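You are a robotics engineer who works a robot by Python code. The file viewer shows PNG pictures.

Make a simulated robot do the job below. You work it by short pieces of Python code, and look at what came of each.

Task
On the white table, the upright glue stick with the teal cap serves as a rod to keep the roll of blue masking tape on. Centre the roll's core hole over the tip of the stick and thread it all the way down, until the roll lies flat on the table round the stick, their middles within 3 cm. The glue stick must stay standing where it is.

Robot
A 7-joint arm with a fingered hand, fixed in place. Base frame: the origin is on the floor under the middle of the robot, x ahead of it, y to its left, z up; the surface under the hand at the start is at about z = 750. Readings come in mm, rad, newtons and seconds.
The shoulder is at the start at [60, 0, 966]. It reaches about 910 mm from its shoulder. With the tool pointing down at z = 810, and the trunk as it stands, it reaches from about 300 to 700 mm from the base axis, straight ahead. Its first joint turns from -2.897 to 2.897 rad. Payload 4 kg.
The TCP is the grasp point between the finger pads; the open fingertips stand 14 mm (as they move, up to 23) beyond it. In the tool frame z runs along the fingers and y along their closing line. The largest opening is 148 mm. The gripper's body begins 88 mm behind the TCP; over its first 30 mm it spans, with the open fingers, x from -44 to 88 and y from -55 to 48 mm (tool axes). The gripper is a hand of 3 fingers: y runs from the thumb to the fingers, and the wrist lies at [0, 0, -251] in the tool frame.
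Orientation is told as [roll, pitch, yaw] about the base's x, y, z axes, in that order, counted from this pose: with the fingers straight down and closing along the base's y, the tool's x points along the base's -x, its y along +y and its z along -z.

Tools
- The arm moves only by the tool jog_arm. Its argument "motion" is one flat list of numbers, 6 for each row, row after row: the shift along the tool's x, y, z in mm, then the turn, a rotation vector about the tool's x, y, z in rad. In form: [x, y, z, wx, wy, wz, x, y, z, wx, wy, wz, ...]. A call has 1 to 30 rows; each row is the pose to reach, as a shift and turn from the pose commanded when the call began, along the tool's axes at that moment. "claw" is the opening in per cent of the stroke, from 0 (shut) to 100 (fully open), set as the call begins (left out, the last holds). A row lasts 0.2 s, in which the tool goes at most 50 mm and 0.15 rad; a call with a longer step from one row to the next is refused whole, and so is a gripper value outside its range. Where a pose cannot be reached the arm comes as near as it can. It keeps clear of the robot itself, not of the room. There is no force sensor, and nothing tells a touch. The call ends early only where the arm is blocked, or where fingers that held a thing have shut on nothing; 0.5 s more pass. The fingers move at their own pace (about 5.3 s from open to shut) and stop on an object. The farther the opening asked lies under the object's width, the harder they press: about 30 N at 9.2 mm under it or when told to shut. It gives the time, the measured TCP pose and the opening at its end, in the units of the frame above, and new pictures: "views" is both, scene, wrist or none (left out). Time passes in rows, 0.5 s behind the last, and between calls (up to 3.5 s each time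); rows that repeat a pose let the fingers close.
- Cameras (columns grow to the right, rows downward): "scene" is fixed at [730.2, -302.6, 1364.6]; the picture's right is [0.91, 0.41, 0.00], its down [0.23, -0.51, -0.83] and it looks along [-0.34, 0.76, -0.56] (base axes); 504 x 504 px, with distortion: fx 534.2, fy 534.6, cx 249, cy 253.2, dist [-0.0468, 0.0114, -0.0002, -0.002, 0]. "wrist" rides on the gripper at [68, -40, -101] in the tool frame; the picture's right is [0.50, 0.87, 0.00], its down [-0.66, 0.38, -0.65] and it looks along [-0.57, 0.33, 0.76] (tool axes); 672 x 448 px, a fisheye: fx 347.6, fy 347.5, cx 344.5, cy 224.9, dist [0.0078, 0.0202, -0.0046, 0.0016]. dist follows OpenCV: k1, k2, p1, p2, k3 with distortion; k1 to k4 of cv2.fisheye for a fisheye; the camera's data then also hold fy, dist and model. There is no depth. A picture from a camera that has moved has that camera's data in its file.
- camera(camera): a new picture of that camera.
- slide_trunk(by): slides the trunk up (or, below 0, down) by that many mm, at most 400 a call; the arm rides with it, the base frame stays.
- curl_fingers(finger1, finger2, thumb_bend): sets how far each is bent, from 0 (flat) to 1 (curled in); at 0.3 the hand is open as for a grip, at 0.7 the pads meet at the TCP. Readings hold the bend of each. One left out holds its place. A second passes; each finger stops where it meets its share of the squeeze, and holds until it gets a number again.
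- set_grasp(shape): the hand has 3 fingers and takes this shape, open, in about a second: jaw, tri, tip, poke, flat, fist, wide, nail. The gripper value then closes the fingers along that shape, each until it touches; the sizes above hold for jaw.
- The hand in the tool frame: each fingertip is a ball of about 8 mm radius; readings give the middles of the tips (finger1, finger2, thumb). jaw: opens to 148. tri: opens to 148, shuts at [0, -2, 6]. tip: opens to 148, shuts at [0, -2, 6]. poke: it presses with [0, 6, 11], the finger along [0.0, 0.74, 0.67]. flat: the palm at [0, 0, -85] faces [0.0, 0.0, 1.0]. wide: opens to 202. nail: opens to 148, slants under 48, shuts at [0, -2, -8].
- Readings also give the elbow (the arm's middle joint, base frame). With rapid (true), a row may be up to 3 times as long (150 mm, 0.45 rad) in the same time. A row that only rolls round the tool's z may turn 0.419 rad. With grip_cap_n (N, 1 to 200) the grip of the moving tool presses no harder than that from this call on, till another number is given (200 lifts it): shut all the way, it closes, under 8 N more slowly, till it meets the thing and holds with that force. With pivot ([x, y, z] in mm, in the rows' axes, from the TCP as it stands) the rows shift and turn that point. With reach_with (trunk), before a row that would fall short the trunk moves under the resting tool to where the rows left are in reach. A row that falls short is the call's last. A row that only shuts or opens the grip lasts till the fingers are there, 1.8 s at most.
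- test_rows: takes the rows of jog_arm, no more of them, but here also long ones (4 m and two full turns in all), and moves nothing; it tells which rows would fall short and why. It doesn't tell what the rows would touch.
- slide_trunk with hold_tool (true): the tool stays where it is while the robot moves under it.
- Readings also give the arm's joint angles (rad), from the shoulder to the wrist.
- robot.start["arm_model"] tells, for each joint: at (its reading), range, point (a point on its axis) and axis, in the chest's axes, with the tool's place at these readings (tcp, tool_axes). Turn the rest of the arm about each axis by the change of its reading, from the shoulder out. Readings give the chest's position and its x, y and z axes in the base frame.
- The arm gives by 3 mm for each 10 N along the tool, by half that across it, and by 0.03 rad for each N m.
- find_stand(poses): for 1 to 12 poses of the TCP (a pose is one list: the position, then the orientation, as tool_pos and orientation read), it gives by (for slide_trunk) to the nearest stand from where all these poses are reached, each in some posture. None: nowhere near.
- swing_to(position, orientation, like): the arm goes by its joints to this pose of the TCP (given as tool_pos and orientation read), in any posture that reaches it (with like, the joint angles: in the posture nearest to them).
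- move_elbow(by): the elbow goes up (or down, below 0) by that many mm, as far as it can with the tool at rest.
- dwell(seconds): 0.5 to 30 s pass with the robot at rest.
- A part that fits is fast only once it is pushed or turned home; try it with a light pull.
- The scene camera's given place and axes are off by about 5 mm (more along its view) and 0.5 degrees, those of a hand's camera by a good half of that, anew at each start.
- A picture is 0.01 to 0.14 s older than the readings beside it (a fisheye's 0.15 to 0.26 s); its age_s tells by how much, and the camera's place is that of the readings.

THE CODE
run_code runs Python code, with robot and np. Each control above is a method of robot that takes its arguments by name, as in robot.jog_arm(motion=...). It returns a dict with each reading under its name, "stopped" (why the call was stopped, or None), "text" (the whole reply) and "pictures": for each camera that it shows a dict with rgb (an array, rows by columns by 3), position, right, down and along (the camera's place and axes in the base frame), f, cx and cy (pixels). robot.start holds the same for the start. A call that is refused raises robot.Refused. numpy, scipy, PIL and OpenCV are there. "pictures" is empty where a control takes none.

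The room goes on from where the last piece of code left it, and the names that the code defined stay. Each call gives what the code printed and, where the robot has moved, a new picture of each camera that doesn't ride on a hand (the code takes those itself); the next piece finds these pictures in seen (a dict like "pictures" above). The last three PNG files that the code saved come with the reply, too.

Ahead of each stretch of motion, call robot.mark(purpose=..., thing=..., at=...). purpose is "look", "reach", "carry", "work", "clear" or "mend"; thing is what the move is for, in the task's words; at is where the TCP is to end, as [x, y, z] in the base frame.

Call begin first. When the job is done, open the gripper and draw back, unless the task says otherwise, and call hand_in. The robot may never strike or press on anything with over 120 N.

Request:
begin()

```text
The code runs in /workdir/runs/start0.
time: 0.0
tool_pos: [368.0, 288.7, 1025.2]
orientation: [0.001, 0.0, -0.001]
finger_gap: 148.1
shape: jaw
bend: [0.3, 0.3, 0.3]
fingertips: [[71.4, 40.7, 5.9], [-70.7, 40.7, 6.0], [1.2, -82.3, 6.1]]
joint angles: [-0.78, 0.183, -0.035, 1.546, 0.007, 1.414, -0.826]
elbow: [130.1, 66.6, 1291.9]
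trunk travel left (down, up): [-401.0, 189.0]
chest position: [-0.4, -0.4, 966.3]
chest axes: [[1.0, -0.0002, 0.0], [0.0002, 1.0, -0.0001], [0.0, 0.0001, 1.0]]
at 0 s; pictures: scene
```

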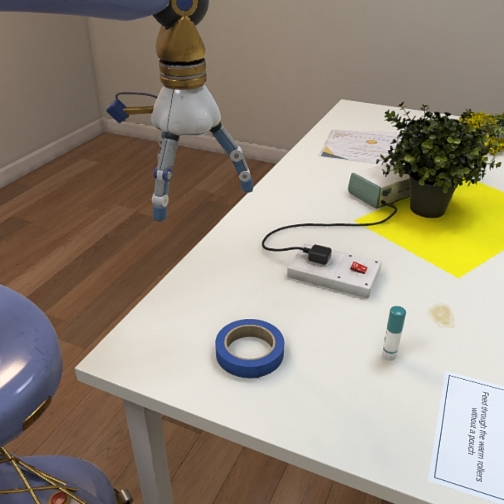

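```python
from PIL import Image
import cv2
print(robot.start.keys())
print(robot.start['arm_model'])
s=robot.camera(camera='scene'); w=robot.camera(camera='wrist')
S=s['pictures']['scene']; W=w['pictures']['wrist']
for P in (S,W):
    print({k:v for k,v in P.items() if k!='rgb'})
Image.fromarray(S['rgb']).save('s0.png'); Image.fromarray(W['rgb']).save('w0.png')
Image.fromarray(S['rgb'][280:400,200:440]).resize((1440,720),Image.BICUBIC).save('s0c.png')
```

```text
dict_keys(['stopped', 'text', 'time', 'tool_pos', 'orientation', 'finger_gap', 'shape', 'bend', 'fingertips', 'joint angles', 'elbow', 'trunk travel left (down, up)', 'chest position', 'chest axes', 'pictures', 'arm_model'])
{'at': [-0.78016, 0.18239, -0.03508, 1.54619, 0.00646, 1.41319, -0.82606], 'range': [[-2.86234, 2.86234], [-1.46608, 2.05949], [-2.56563, 2.56563], [0.03491, 2.56563], [-2.86234, 2.86234], [-2.00713, 2.00713], [-3.00197, 3.00197]], 'point': [[60.0, -0.1, -161.7], [60.0, -0.1, 0.2], [73.0, 12.7, 99.5], [129.8, 67.1, 324.6], [209.0, 140.4, 344.4], [368.7, 287.6, 309.9], [368.7, 287.6, 239.9]], 'axis': [[0.0, 0.0001, -1.0], [-0.7034, 0.7108, 0.0001], [0.1289, 0.1275, 0.9834], [-0.6785, 0.7346, -0.0063], [0.7262, 0.6694, -0.1568], [-0.6777, 0.7353, 0.0001], [0.0001, 0.0002, -1.0]], 'slides': [False, False, False, False, False, False, False], 'tcp': [368.7, 287.7, 59.3], 'tool_axes': [[-1.0, 0.0001, -0.0001], [0.0001, 1.0, 0.0002], [0.0001, 0.0002, -1.0]]}
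{'position': array([ 730.2, -302.6, 1364.6]), 'right': array([0.9112, 0.4119, 0.    ]), 'down': array([ 0.23  , -0.5089, -0.8295]), 'along': array([-0.3417,  0.7559, -0.5585]), 'f': 534.2, 'cx': 249.0, 'cy': 253.2, 'fy': 534.6, 'dist': array([-0.0468,  0.0114, -0.0002, -0.002 ,  0.    ]), 'model': 'radial', 'age_s': 0.082}
{'position': array([ 299.6,  248.1, 1126.8]), 'right': array([-4.997e-01,  8.663e-01, -2.000e-04]), 'down': array([0.6559, 0.3784, 0.6532]), 'along': array([ 0.5658,  0.3263, -0.7573]), 'f': 347.6, 'cx': 344.5, 'cy': 224.9, 'fy': 347.5, 'dist': array([ 0.0078,  0.0202, -0.0046,  0.0016]), 'model': 'fisheye', 'age_s': 0.23}
at 0 s; pictures: s0.png, w0.png, s0c.png
```

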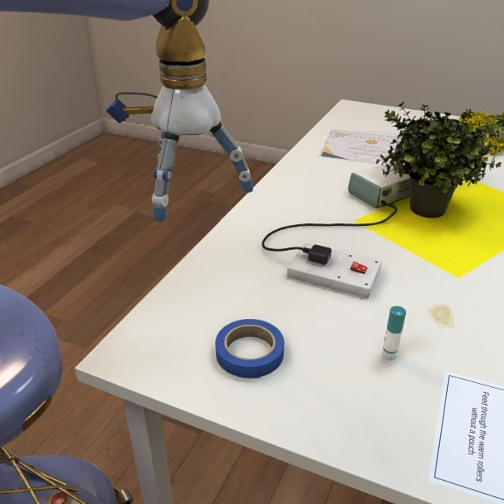

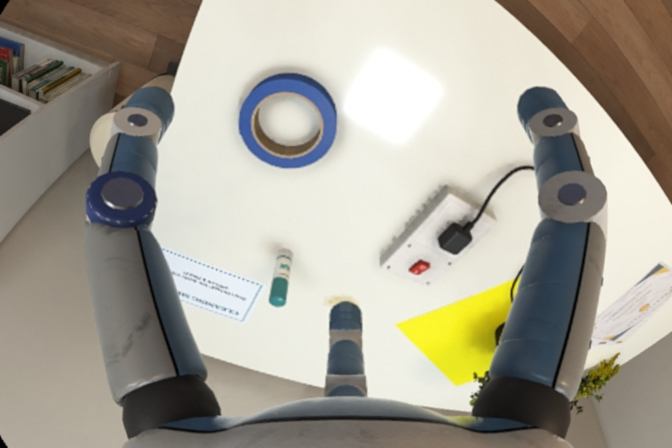

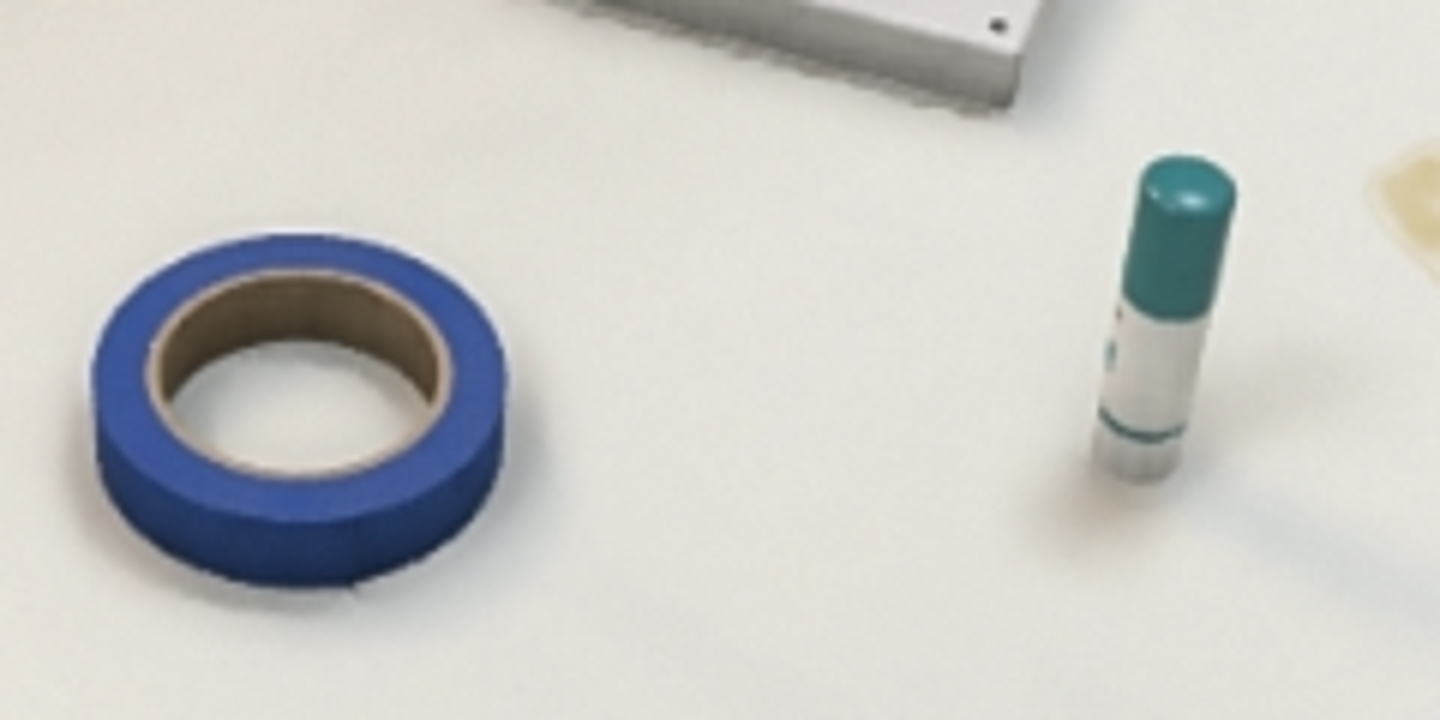

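```python
def Kof(P): return np.array([[P['f'],0,P['cx']],[0,P['fy'],P['cy']],[0,0,1.]])
def Rof(P): return np.array([P['right'],P['down'],P['along']])
def ray(P,uv):
    uv=np.array(uv,float).reshape(-1,1,2)
    if P['model']=='fisheye': n=cv2.fisheye.undistortPoints(uv,Kof(P),np.array(P['dist']).reshape(4,1))
    else: n=cv2.undistortPoints(uv,Kof(P),np.array(P['dist']))
    n=n.reshape(-1,2); d=np.c_[n,np.ones(len(n))]@Rof(P)
    return d/np.linalg.norm(d,axis=1)[:,None]
def proj(P,X):
    c=(np.array(X,float).reshape(-1,3)-P['position'])@Rof(P).T
    if P['model']=='fisheye':
        r=np.hypot(c[:,0],c[:,1]); th=np.arctan2(r,c[:,2]); k=P['dist']
        td=th*(1+k[0]*th**2+k[1]*th**4+k[2]*th**6+k[3]*th**8)
        return np.c_[P['cx']+P['f']*td*c[:,0]/r,P['cy']+P['fy']*td*c[:,1]/r]
    return cv2.projectPoints(c,np.zeros(3),np.zeros(3),Kof(P),np.array(P['dist']))[0].reshape(-1,2)
def onz(P,uv,z):
    d=ray(P,uv); return P['position']+d*((z-P['position'][2])/d[:,2])[:,None]
def tri(*obs):
    A=np.zeros((3,3));b=np.zeros(3);L=[]
    for P,uv in obs:
        d=ray(P,uv)[0];M=np.eye(3)-np.outer(d,d);A+=M;b+=M@P['position'];L.append((M,P['position']))
    X=np.linalg.solve(A,b);return X,[np.linalg.norm(M@(X-p)) for M,p in L]
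def crop(P,x0,y0,x1,y1,k,name,pts=None):
    im=np.array(Image.fromarray(P['rgb'][y0:y1,x0:x1]).resize(((x1-x0)*k,(y1-y0)*k),Image.BICUBIC))
    if pts is not None:
        for u,v in pts:
            cv2.circle(im,(int(round((u-x0+.5)*k-.5)),int(round((v-y0+.5)*k-.5))),1,(255,0,0),-1)
    Image.fromarray(im).save(name)
crop(W,220,55,360,185,7,'w0a.png'); crop(W,240,235,330,320,9,'w0b.png')
sc=lambda u,v:((u+.5)/6-.5+200,(v+.5)/6-.5+280)
print(tri((S,sc(300,375)),(W,(288,123))))
print(tri((S,sc(1188,185)),(W,(277,300))))
print(tri((S,sc(1136,455)),(W,(285.5,254))))
print(onz(S,[sc(1136,455)],750), onz(S,[sc(92,375),sc(510,375),sc(160,375),sc(440,375)],775))
```

```text
(array([470.12347837, 273.20559002, 766.45463208]), [np.float64(0.9005311493819214), np.float64(0.9005311493821079)])
(array([680.00963229, 359.32284763, 839.61629798]), [np.float64(0.18742585175045026), np.float64(0.1874258517504197)])
(array([681.63172137, 360.44141821, 745.71115895]), [np.float64(1.765420550151279), np.float64(1.7654205501510254)])
[[681.27637906 353.5512377  750.        ]] [[424.17290448 243.23468858 775.        ]
 [524.95068873 288.66980901 775.        ]
 [440.55142694 250.64334704 775.        ]
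 [508.05175409 281.07612207 775.        ]]
at 0 s; pictures: w0a.png, w0b.png
```

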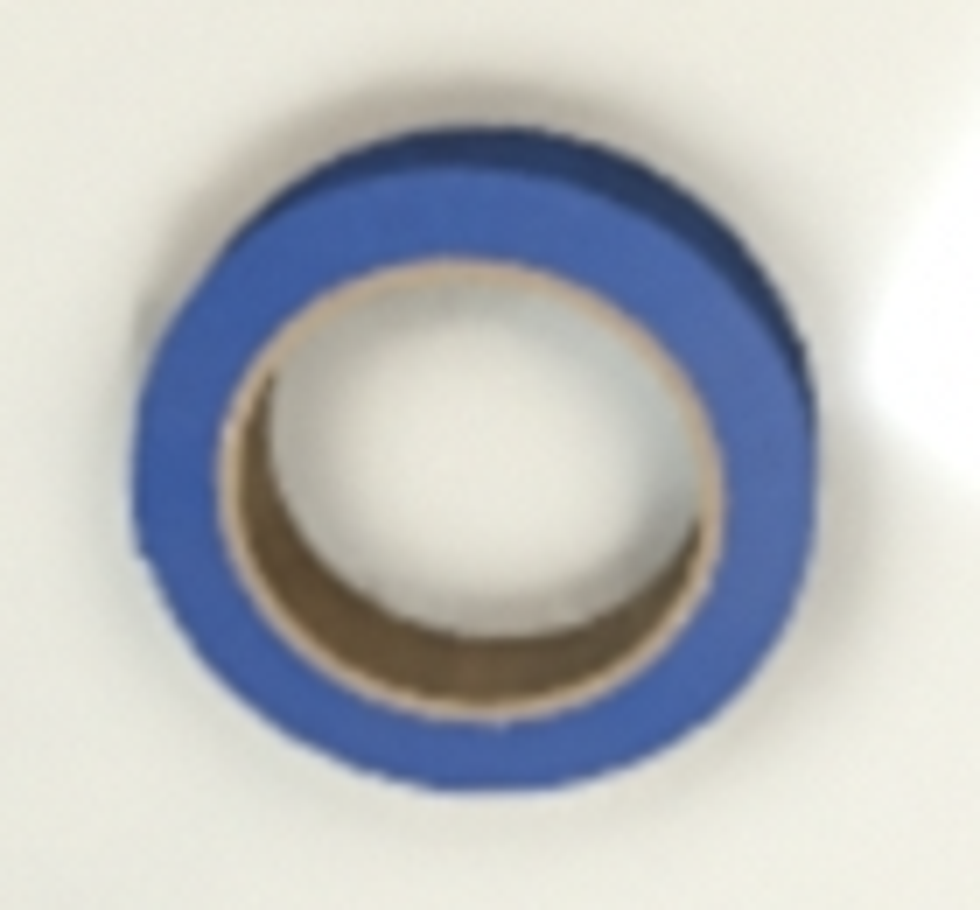

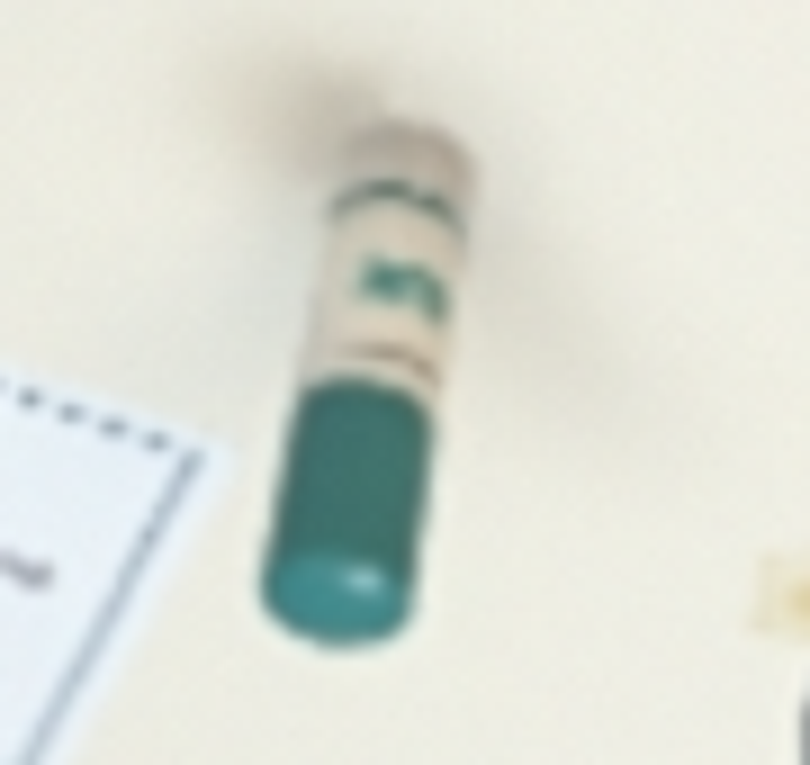

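```python
from scipy.optimize import least_squares
from scipy.ndimage import map_coordinates, gaussian_filter
from scipy.spatial.transform import Rotation as Rot
np.set_printoptions(precision=2,suppress=True)
def blue_contours(P,box):
    x0,y0,x1,y1=box;k=4
    im=cv2.resize(P['rgb'][y0:y1,x0:x1].astype(np.float32),None,fx=k,fy=k,interpolation=cv2.INTER_CUBIC)
    return im
def circ(c,r,z,a): return np.c_[c[0]+r*np.cos(a),c[1]+r*np.sin(a),np.full(len(a),z)]
def snap(P,uv,nrm,w=3):
    im=P['rgb'].astype(float); ts=np.arange(-w,w+.01,.1); out=[];st=[]
    for p,n in zip(uv,nrm):
        q=p[None]+ts[:,None]*n[None]
        v=np.stack([map_coordinates(im[...,c],[q[:,1],q[:,0]],order=1) for c in range(3)],1)
        v=gaussian_filter(v,(5,0),mode='nearest'); g=np.linalg.norm(np.gradient(v,axis=0),axis=1)
        i=g.argmax(); out.append(q[i]); st.append(g[i]*10)
    return np.array(out),np.array(st)
wa=lambda L:[((u+.5)/7-.5+220,(v+.5)/7-.5+55) for u,v in L]
sa=lambda L:[sc(u,v) for u,v in L]
obs0={'W':{'to':wa([(470,166),(600,186),(720,262),(790,370),(816,500),(780,640),(680,745),(490,795),(320,755),(200,650),(134,490),(165,335),(300,208)]),
 'tc':wa([(460,257),(600,293),(690,385),(724,500),(690,620),(600,700),(490,722),(360,692),(260,605),(217,480),(250,360),(340,285)]),
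 'bo':wa([(490,124),(600,142),(700,205),(380,140)]),
 'bi':wa([(495,638),(600,615),(670,562),(380,607),(300,525),(270,430)]),
 'ti':wa([(490,704),(600,681),(360,672),(270,590),(238,480)])},
 'S':{'to':sa([(300,233),(400,250),(480,305),(509,380),(470,460),(390,508),(300,521),(200,503),(120,447),(92,378),(130,295),(200,251)]),
 'tc':sa([(300,268),(400,293),(454,372),(400,455),(300,480),(200,455),(146,375),(200,293)]),
 'bo':sa([(300,589),(400,570),(470,520),(200,568),(130,518)]),
 'bi':sa([(300,340),(380,358),(220,358)]),
 'ti':sa([(300,278),(440,372),(161,375)])}}
def fitroll(P,o,ztop):
    def res(p):
        cx,cy,ro,rc,ri,h=p;r=[]
        for k,(rr,z) in {'to':(ro,ztop),'tc':(rc,ztop),'ti':(ri,ztop),'bo':(ro,ztop-h),'bi':(ri,ztop-h)}.items():
            if k in o:
                X=onz(P,o[k],z); r+=list(np.hypot(X[:,0]-cx,X[:,1]-cy)-rr)
        return r
    f=least_squares(res,[470,273,55,40,38,24]);return f.x,np.std(f.fun)
for z in (766,770,774):
    print(z,fitroll(W,obs0['W'],z),fitroll(S,obs0['S'],z))
R0=np.diag([-1.,1,-1])
def Rtool(o): return Rot.from_euler('xyz',o).as_matrix()@R0
def ori(R): return Rot.from_matrix(R@R0.T).as_euler('xyz')
st=robot.start
tips=np.array(st['tool_pos'])+np.array(st['fingertips'])@Rtool(st['orientation']).T
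crop(S,90,60,280,240,6,'s0h.png',proj(S,tips)); crop(W,0,0,672,448,2,'w0h.png',proj(W,tips))
print(robot.find_stand(poses=[[681,359,775,0,0,0]])['text'])
print('strip',onz(S,[(288,276),(368,299),(381,272)],748))
```

```text
766 (array([473.59, 272.9 ,  56.61,  41.89,  38.53,  24.37]), np.float64(0.45041010777471296)) (array([469.7 , 276.46,  55.77,  41.25,  37.4 ,  23.88]), np.float64(0.2929795747132228))
770 (array([471.66, 272.62,  55.98,  41.42,  38.1 ,  24.1 ]), np.float64(0.4454166475997885)) (array([471.44, 272.59,  55.4 ,  40.98,  37.15,  23.72]), np.float64(0.2910218094294553))
774 (array([469.73, 272.35,  55.35,  40.96,  37.67,  23.83]), np.float64(0.44042318742490366)) (array([473.18, 268.72,  55.03,  40.7 ,  36.9 ,  23.56]), np.float64(0.28906404414572506))
by: None
strip [[454.76 490.89 748.  ]
 [614.57 484.78 748.  ]
 [617.51 578.73 748.  ]]
at 0 s; pictures: scene, s0h.png, w0h.png
```

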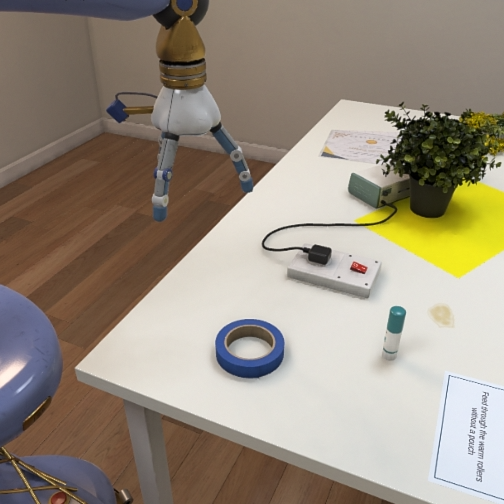

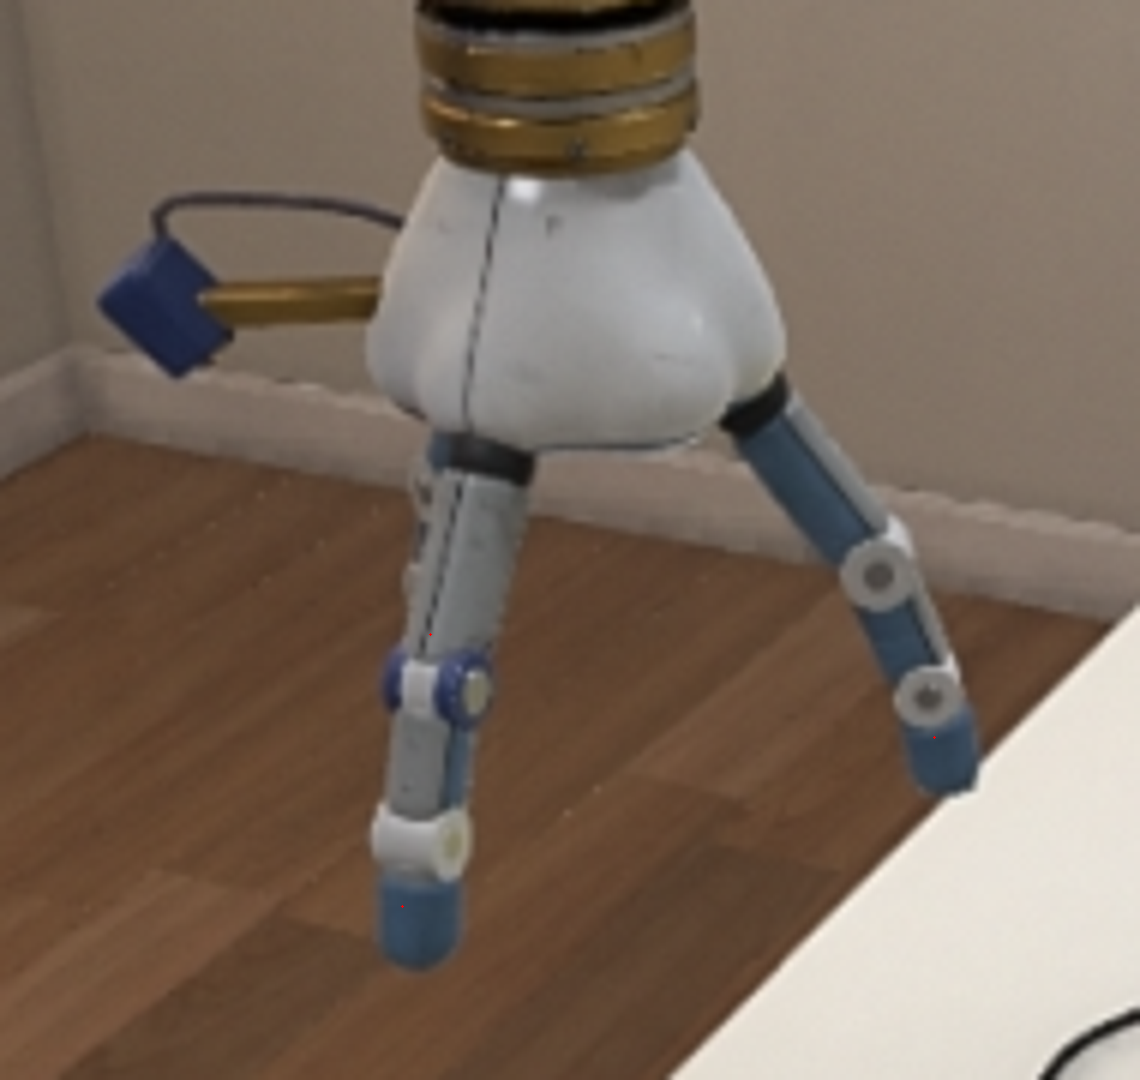

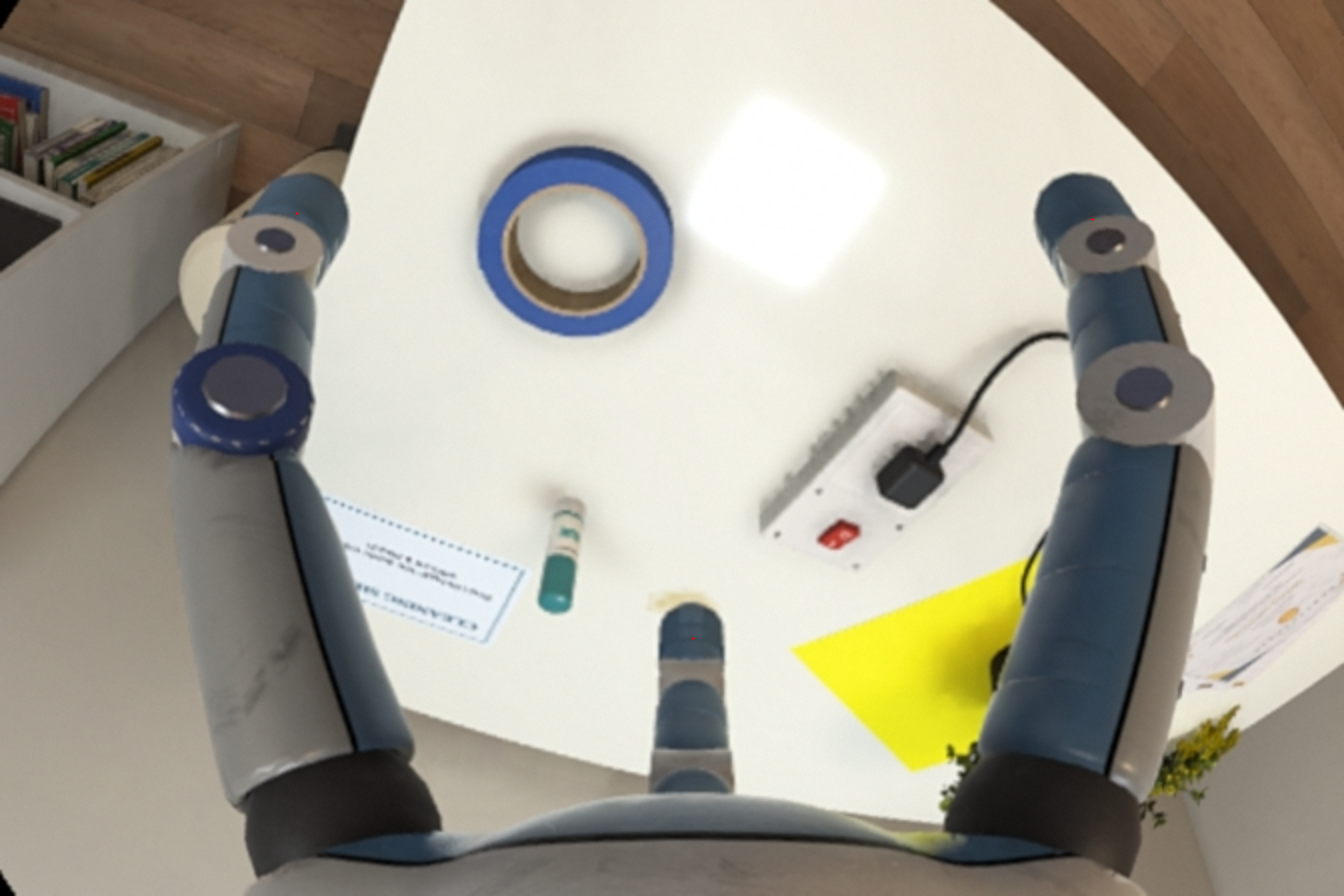

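```python
Rs=Rtool(st['orientation']); ps=np.array(st['tool_pos'])
# finger2 joints from scene picture
n=np.array([-0.5,0.866,0]); e=np.array([0.866,0.5,0])
for nm,(u,v) in {'base':(755,405),'j2':(880,565),'j3':(929,690),'tipc':(942,757),'tipend':(948,795)}.items():
    d=ray(S,[((u+.5)/6-.5+90,(v+.5)/6-.5+60)])[0]; X=S['position']+d*((ps-S['position'])@n)/(d@n)
    print(nm,round((X-ps)@e,1),round(ps[2]-X[2],1))
def Rpose(phi,t):
    phi,t=np.radians([phi,t])
    z=np.array([np.sin(t)*np.cos(phi),np.sin(t)*np.sin(phi),-np.cos(t)])
    y=-np.array([np.cos(t)*np.cos(phi),np.cos(t)*np.sin(phi),np.sin(t)])
    return np.c_[np.cross(y,z),y,z]
cmd=[ps.copy(),Rtool([0,0,0])]
def rows(poses):
    p0,Rc=cmd; m=[]
    for p,R in poses: m+=list(Rc.T@(np.array(p)-p0))+list(Rot.from_matrix(Rc.T@R).as_rotvec())
    return [float(x) for x in m]
def go(poses,**k):
    r=robot.jog_arm(motion=rows(poses),**k)
    cmd[0]=np.array(poses[-1][0],float); cmd[1]=poses[-1][1]
    print(r['text']); return r
def slerp(Ra,Rb,s): return Ra@Rot.from_rotvec(s*Rot.from_matrix(Ra.T@Rb).as_rotvec()).as_matrix()
ease=lambda s:s*s*(3-2*s)
def line(pa,Ra,pb,Rb,n): return [(np.array(pa)+(np.array(pb)-np.array(pa))*ease(i/n),slerp(Ra,Rb,ease(i/n))) for i in range(1,n+1)]
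Rg=Rpose(0,13)
pre=np.array([419,272.6,817])
print(robot.test_rows(motion=rows([(pre,Rg),([419,272.6,770],Rg),([419,272.6,895],Rg),([626,359,895],Rg),([626,359,770],Rg)]))['text'])
print(robot.find_stand(poses=[list(map(float,list(p)+list(ori(Rg)))) for p in ([419,272.6,770],[626,359,895],[626,359,770])])['text'])
```

```text
base 41.4 -78.6
j2 69.1 -38.7
j3 80.4 -6.3
tipc 83.4 11.6
tipend 84.9 22.0
every row is in reach
fingertips at the last pose, as now bent (base frame): [[588.0, 287.0, 755.0], [588.0, 429.0, 755.0], [708.0, 358.0, 783.0]]
by: 100.0
at 0 s; pictures: scene
```

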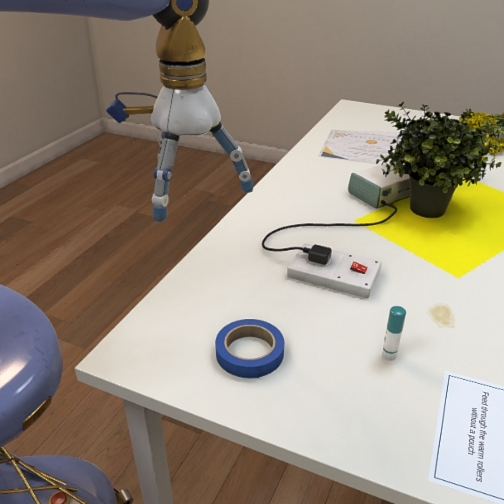

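```python
for p,t in (([626,359,885],13),([634,364,890],13),([640,368,895],13),([626,359,885],9),([626,359,770],8)):
    print(p,t,robot.test_rows(motion=rows([(pre,Rg),([419,272.6,770],Rg),([419,272.6,885],Rg),(p,Rpose(0,t))]))['text'])
    print(robot.find_stand(poses=[list(map(float,list(p)+list(ori(Rpose(0,t)))))])['text'])
```

```text
[626, 359, 885] 13 every row is in reach
fingertips at the last pose, as now bent (base frame): [[588.0, 287.0, 870.0], [588.0, 429.0, 870.0], [708.0, 358.0, 898.0]]
by: 100.0
[634, 364, 890] 13 every row is in reach
fingertips at the last pose, as now bent (base frame): [[596.0, 292.0, 875.0], [596.0, 434.0, 875.0], [716.0, 363.0, 903.0]]
by: None
[640, 368, 895] 13 every row is in reach
fingertips at the last pose, as now bent (base frame): [[602.0, 296.0, 880.0], [602.0, 438.0, 880.0], [722.0, 367.0, 908.0]]
by: None
[626, 359, 885] 9 every row is in reach
fingertips at the last pose, as now bent (base frame): [[587.0, 287.0, 873.0], [587.0, 429.0, 873.0], [709.0, 358.0, 892.0]]
by: None
[626, 359, 770] 8 every row is in reach
fingertips at the last pose, as now bent (base frame): [[587.0, 287.0, 759.0], [587.0, 429.0, 759.0], [709.0, 358.0, 776.0]]
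by: None
at 0 s; pictures: scene
```

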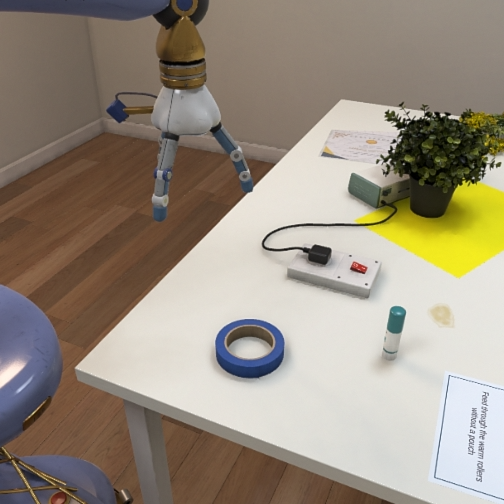

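```python
PHI=10; u=np.array([np.cos(np.radians(PHI)),np.sin(np.radians(PHI)),0]); v=np.array([-u[1],u[0],0]); Z=np.array([0,0,1.])
Rg=Rpose(PHI,13)
roll=np.array([471.5,272.6,0]); stick=np.array([681,359,0.])
pre=roll-52.5*u+815*Z
t=robot.test_rows(motion=rows([(pre,Rg),(pre-45*Z,Rg),(pre+70*Z,Rg),(stick-56*u+885*Z,Rg),(stick-56*u+770*Z,Rg)]))['text'];print(t)
assert 'every row is in reach' in t
robot.mark(purpose='reach',thing='roll of blue masking tape',at=[float(x) for x in pre])
r1=go(line(cmd[0],cmd[1],pre,Rg,19),claw=32,views='both')
W1=robot.camera(camera='wrist')['pictures']['wrist']; S1=r1['pictures']['scene']
def tipsof(r): return np.array(r['tool_pos'])+np.array(r['fingertips'])@Rtool(r['orientation']).T
print(tipsof(r1))
a=np.linspace(0,2*np.pi,60)
crop(W1,0,0,672,448,2,'w1.png',proj(W1,np.r_[circ(roll,55.5,770,a),circ(roll,41.2,770,a),tipsof(r1)]))
crop(S1,130,180,330,400,5,'s1.png',proj(S1,tipsof(r1)))
```

```text
every row is in reach
fingertips at the last pose, as now bent (base frame): [[601.0, 272.0, 755.0], [576.0, 412.0, 755.0], [707.0, 363.0, 783.0]]
time: 4.2
tool_pos: [420.6, 262.4, 814.6]
orientation: [-0.226, 0.0, 1.742]
finger_gap: 47.1
shape: jaw
bend: [0.57, 0.57, 0.57]
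fingertips: [[27.2, 15.8, 5.7], [-26.9, 15.6, 6.5], [0.3, -32.2, 5.8]]
joint angles: [-0.55, 0.351, 0.166, 2.044, -0.314, 0.578, -2.365]
elbow: [184.1, 84.3, 1268.2]
joints allow a turn about the tool's z of: [6.283, -1.222]
trunk travel left (down, up): [-401.0, 189.0]
chest position: [-0.4, -0.4, 966.3]
chest axes: [[1.0, 0.0, -0.0001], [0.0, 1.0, -0.0001], [0.0001, 0.0001, 1.0]]
[[411.32 233.19 805.5 ]
 [402.47 286.56 804.77]
 [452.85 267.67 816.16]]
at 4 s; pictures: scene, w1.png, s1.png
```

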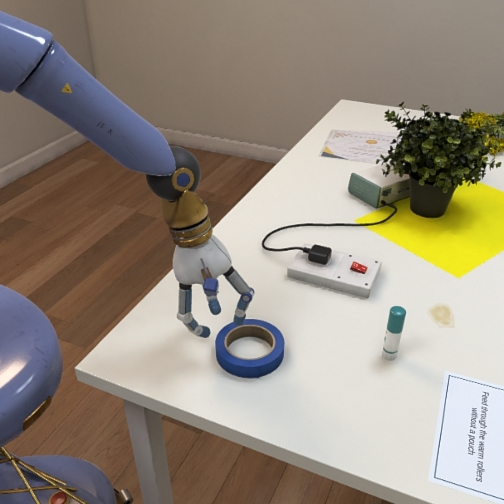

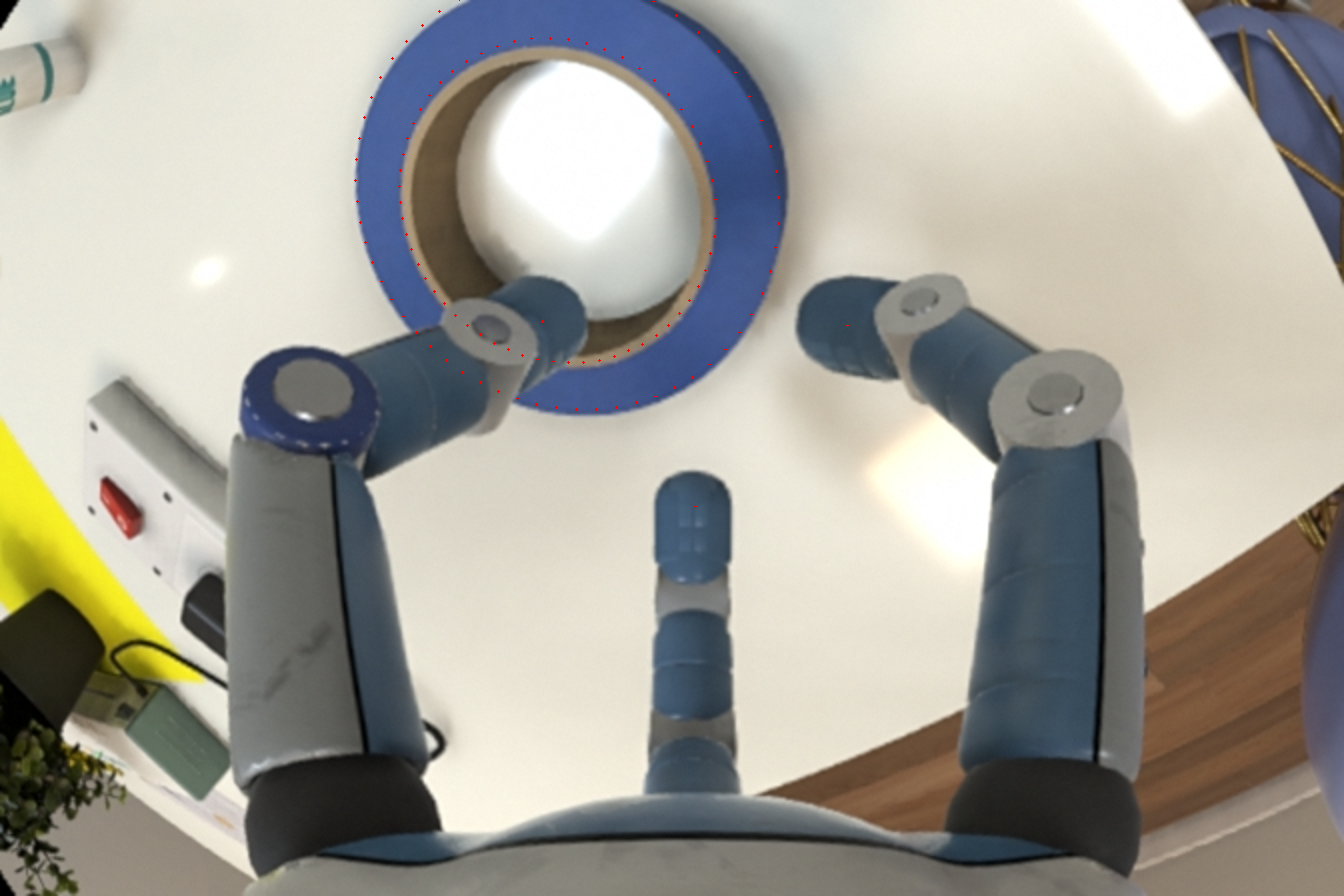

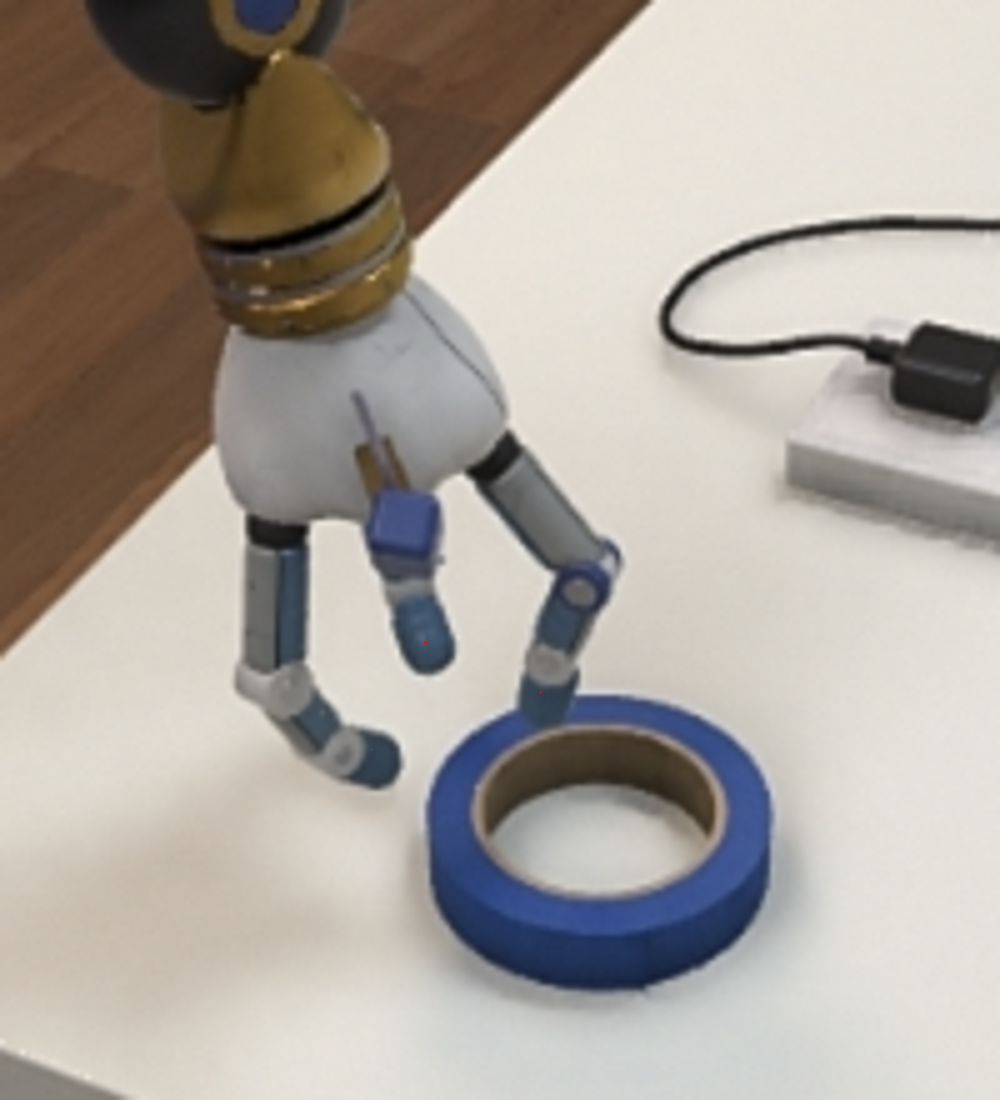

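```python
crop(W1,160,0,480,300,4,'w1a.png')
crop(W1,0,0,130,300,4,'w1b.png')
im=np.zeros((660,1440,3),np.uint8)
im[:,:720]=np.array(Image.fromarray(W['rgb'][180:290,375:495]).resize((720,660),Image.BICUBIC))
im[:,720:]=np.array(Image.fromarray(S['rgb'][210:320,275:395]).resize((720,660),Image.BICUBIC))
Image.fromarray(im).save('strip.png')
```

```text
at 4 s; pictures: w1a.png, w1b.png, strip.png
```

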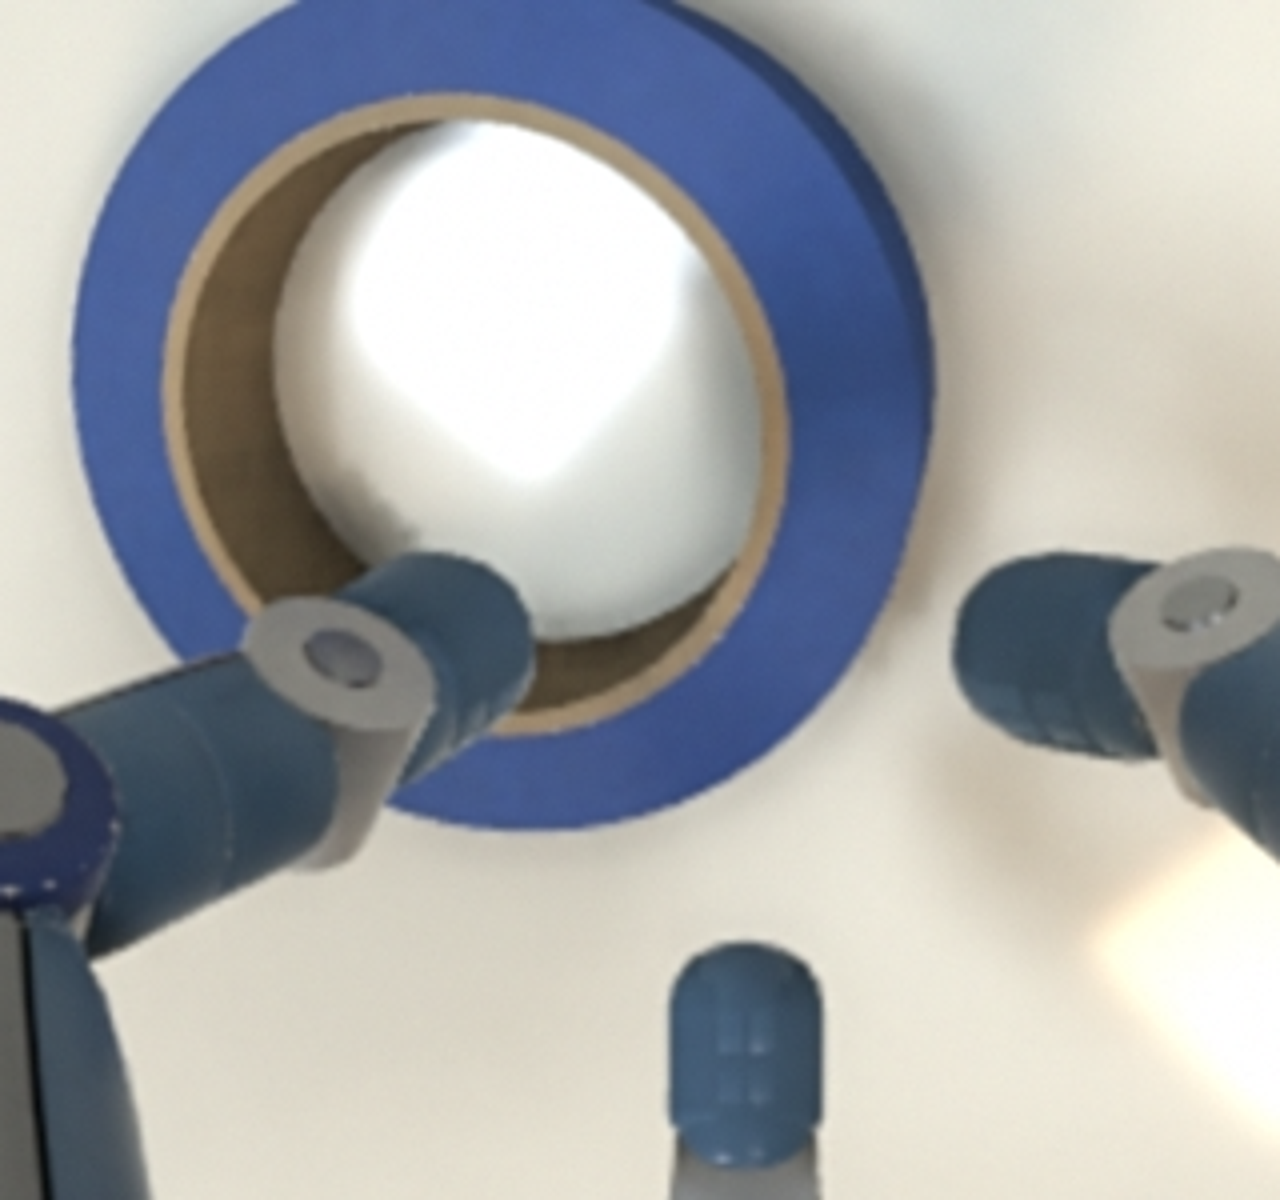

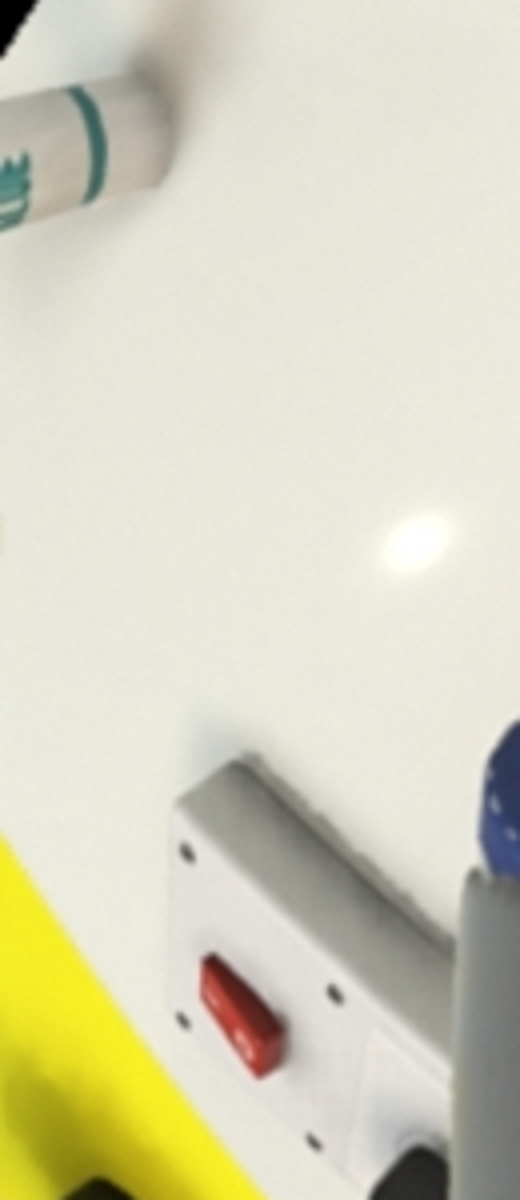

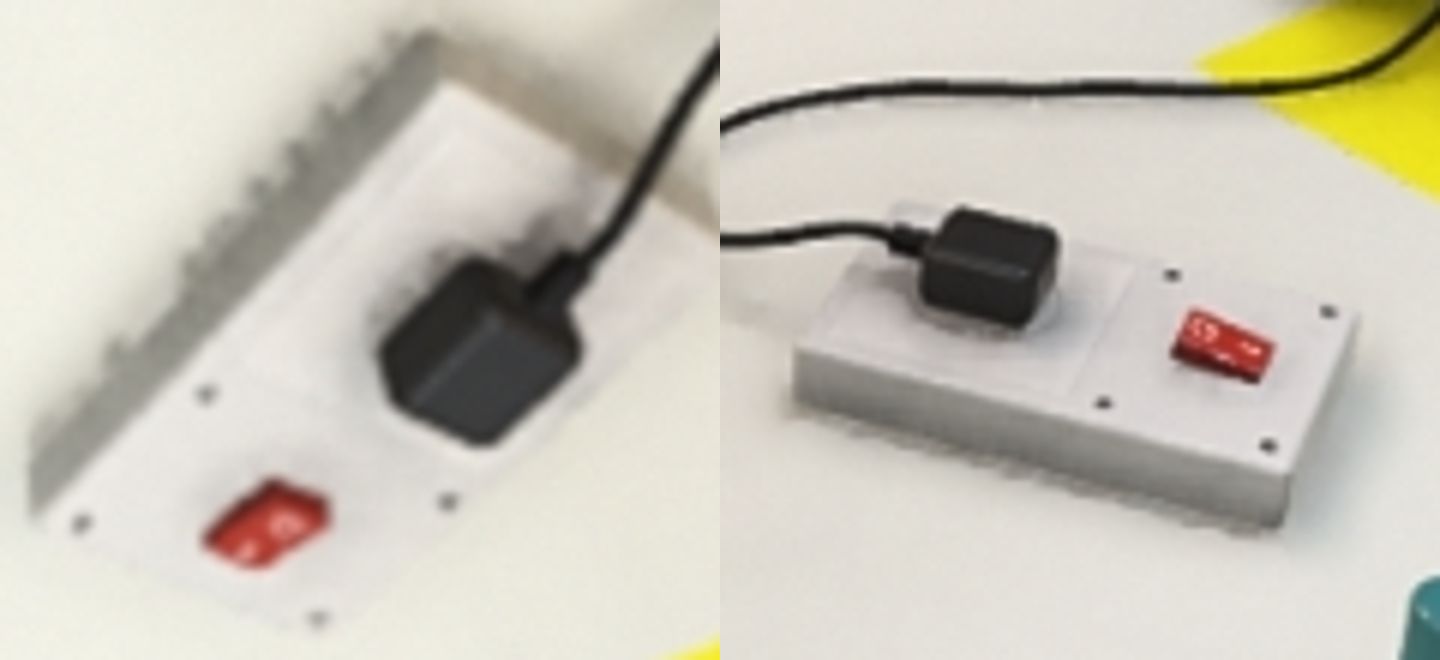

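```python
def un(L,x0,y0,k): return [((a+.5)/k-.5+x0,(b+.5)/k-.5+y0) for a,b in L]
obs0['W1']={'to':un([(298,0),(200,74),(120,190),(73,360),(100,520),(170,650),(400,808),(540,831),(700,793),(820,700),(900,560)],160,0,4),
 'tc':un([(450,93),(600,127),(720,230),(790,420),(760,580),(660,692),(530,736),(230,590),(163,390),(200,245),(300,135)],160,0,4),
 'ti':un([(460,119),(600,158),(700,250),(762,430),(735,560),(530,712),(186,390),(300,170)],160,0,4),
 'bi':un([(274,350),(300,220),(380,145),(300,480),(350,560),(570,641),(670,613)],160,0,4),
 'bo':un([(680,0),(800,90),(890,220),(936,370)],160,0,4)}
scr={'W':un([(82,523),(207,392),(448,501),(318,618)],375,180,6),
     'S':un([(1268-720,445),(1104-720,403),(1172-720,274),(1329-720,312)],275,210,6),
     'W1':un([(187,852),(336,993),(314,1141),(183,1021)],0,0,4)}
# stick silhouettes (points on its two sides)
sil={'W':un([(331,205),(468,225),(301,385),(433,420),(262,575),(414,590)],240,235,9),
     'S':sa([(1099,410),(1188,425),(1122,295),(1213,312),(1139,190),(1237,195)]),
     'W1':un([(70,86),(90,205),(3,101),(3,231)],0,0,4)}
top={'W':un([(338,597)],240,235,9),'S':sa([(1188,185)])}
views={'W':W,'S':S,'W1':W1}
def corr(P,d,e=None):
    Q=dict(P); R=Rof(P); R2=Rot.from_rotvec(d[3:]).as_matrix()@R
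    Q['position']=P['position']+R.T@d[:3]
    if e is not None:
        Q['position']=Q['position']+e[:3]; R2=R2@Rot.from_rotvec(e[3:]).as_matrix()
    Q['right'],Q['down'],Q['along']=R2; return Q
def bundle():
    wn=[k for k in views if k!='S']
    def res(p):
        dw,ds=p[:6],p[6:12]; cx,cy,zt,ro,rc,ri,h=p[12:19]; sx,sy,sr,sz=p[19:23]; SC=np.c_[p[23:31].reshape(4,2),np.full(4,p[31])]
        E=p[32:].reshape(-1,6)
        r=list(dw/np.r_[[2]*3,[.004]*3])+list(ds/np.r_[4,4,7,[.007]*3])+list((E/np.r_[[.5]*3,[.0015]*3]).ravel())
        for k,P in views.items():
            Q=corr(P,ds) if k=='S' else corr(P,dw,E[wn.index(k)])
            if k in obs0:
                for kk,(rr,z) in {'to':(ro,zt),'tc':(rc,zt),'ti':(ri,zt),'bo':(ro,zt-h),'bi':(ri,zt-h)}.items():
                    if kk in obs0[k]:
                        X=onz(Q,obs0[k][kk],z); r+=list((np.hypot(X[:,0]-cx,X[:,1]-cy)-rr)/(np.linalg.norm(X-Q['position'],axis=1)/Q['f']*.7))
            if k in scr: r+=list(((proj(Q,SC)-scr[k])/.4).ravel())
            if k in sil:
                d=ray(Q,sil[k])[:,:2]; d/=np.linalg.norm(d,axis=1)[:,None]; o=np.array([sx,sy])-Q['position'][:2]
                r+=list((np.abs(d[:,0]*o[1]-d[:,1]*o[0])-sr)/.8)
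            if k in top: r+=list((proj(Q,[sx,sy,sz])-top[k]).ravel()/1.)
        return np.array(r)
    X=onz(S,scr['S'],772)
    p0=np.r_[np.zeros(12),471.5,272.6,770,55.5,41,38,24,681,359,13,840,X[:,:2].ravel(),772,np.zeros(6*len(wn))]
    f=least_squares(res,p0,x_scale='jac'); sd=np.sqrt(np.diag(np.linalg.inv(f.jac.T@f.jac)))
    print('rms',np.std(f.fun)); print('dw',f.x[:3],f.x[3:6]*1000,'ds',f.x[6:9],f.x[9:12]*1000)
    print('roll',f.x[12:19],sd[12:19]); print('stick',f.x[19:23],sd[19:23]); return f.x
B=bundle(); dw,ds=B[:6],B[6:12]
Q=corr(W1,dw)
def ballpts(Q,c,r=8):
    d=c-Q['position']; d/=np.linalg.norm(d); e1=np.cross(d,[0.3,0.2,1]); e1/=np.linalg.norm(e1); e2=np.cross(d,e1)
    return c+r*(np.cos(a)[:,None]*e1+np.sin(a)[:,None]*e2)
crop(W1,160,0,480,300,4,'w1a.png',proj(Q,np.vstack([circ(B[12:14],B[15],B[14],a),circ(B[12:14],B[16],B[14],a)]+[ballpts(Q,c) for c in tipsof(r1)])))
Q=corr(S1,ds)
crop(S1,160,260,300,390,7,'s1.png',proj(Q,np.vstack([circ(B[12:14],B[15],B[14],a)]+[ballpts(Q,c) for c in tipsof(r1)])))
```

```text
rms 0.6540514164779775
dw [ 0.8  -0.47 -0.15] [-2.02 -1.57  0.39] ds [-0.89  1.11 -7.14] [-2.12 -0.3  -0.96]
roll [470.24 273.33 768.14  56.06  41.48  38.21  23.62] [0.78 0.75 2.24 0.29 0.23 0.22 0.38]
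stick [681.54 361.61  11.85 837.49] [1.63 1.3  0.21 2.59]
at 4 s; pictures: w1a.png, s1.png
```

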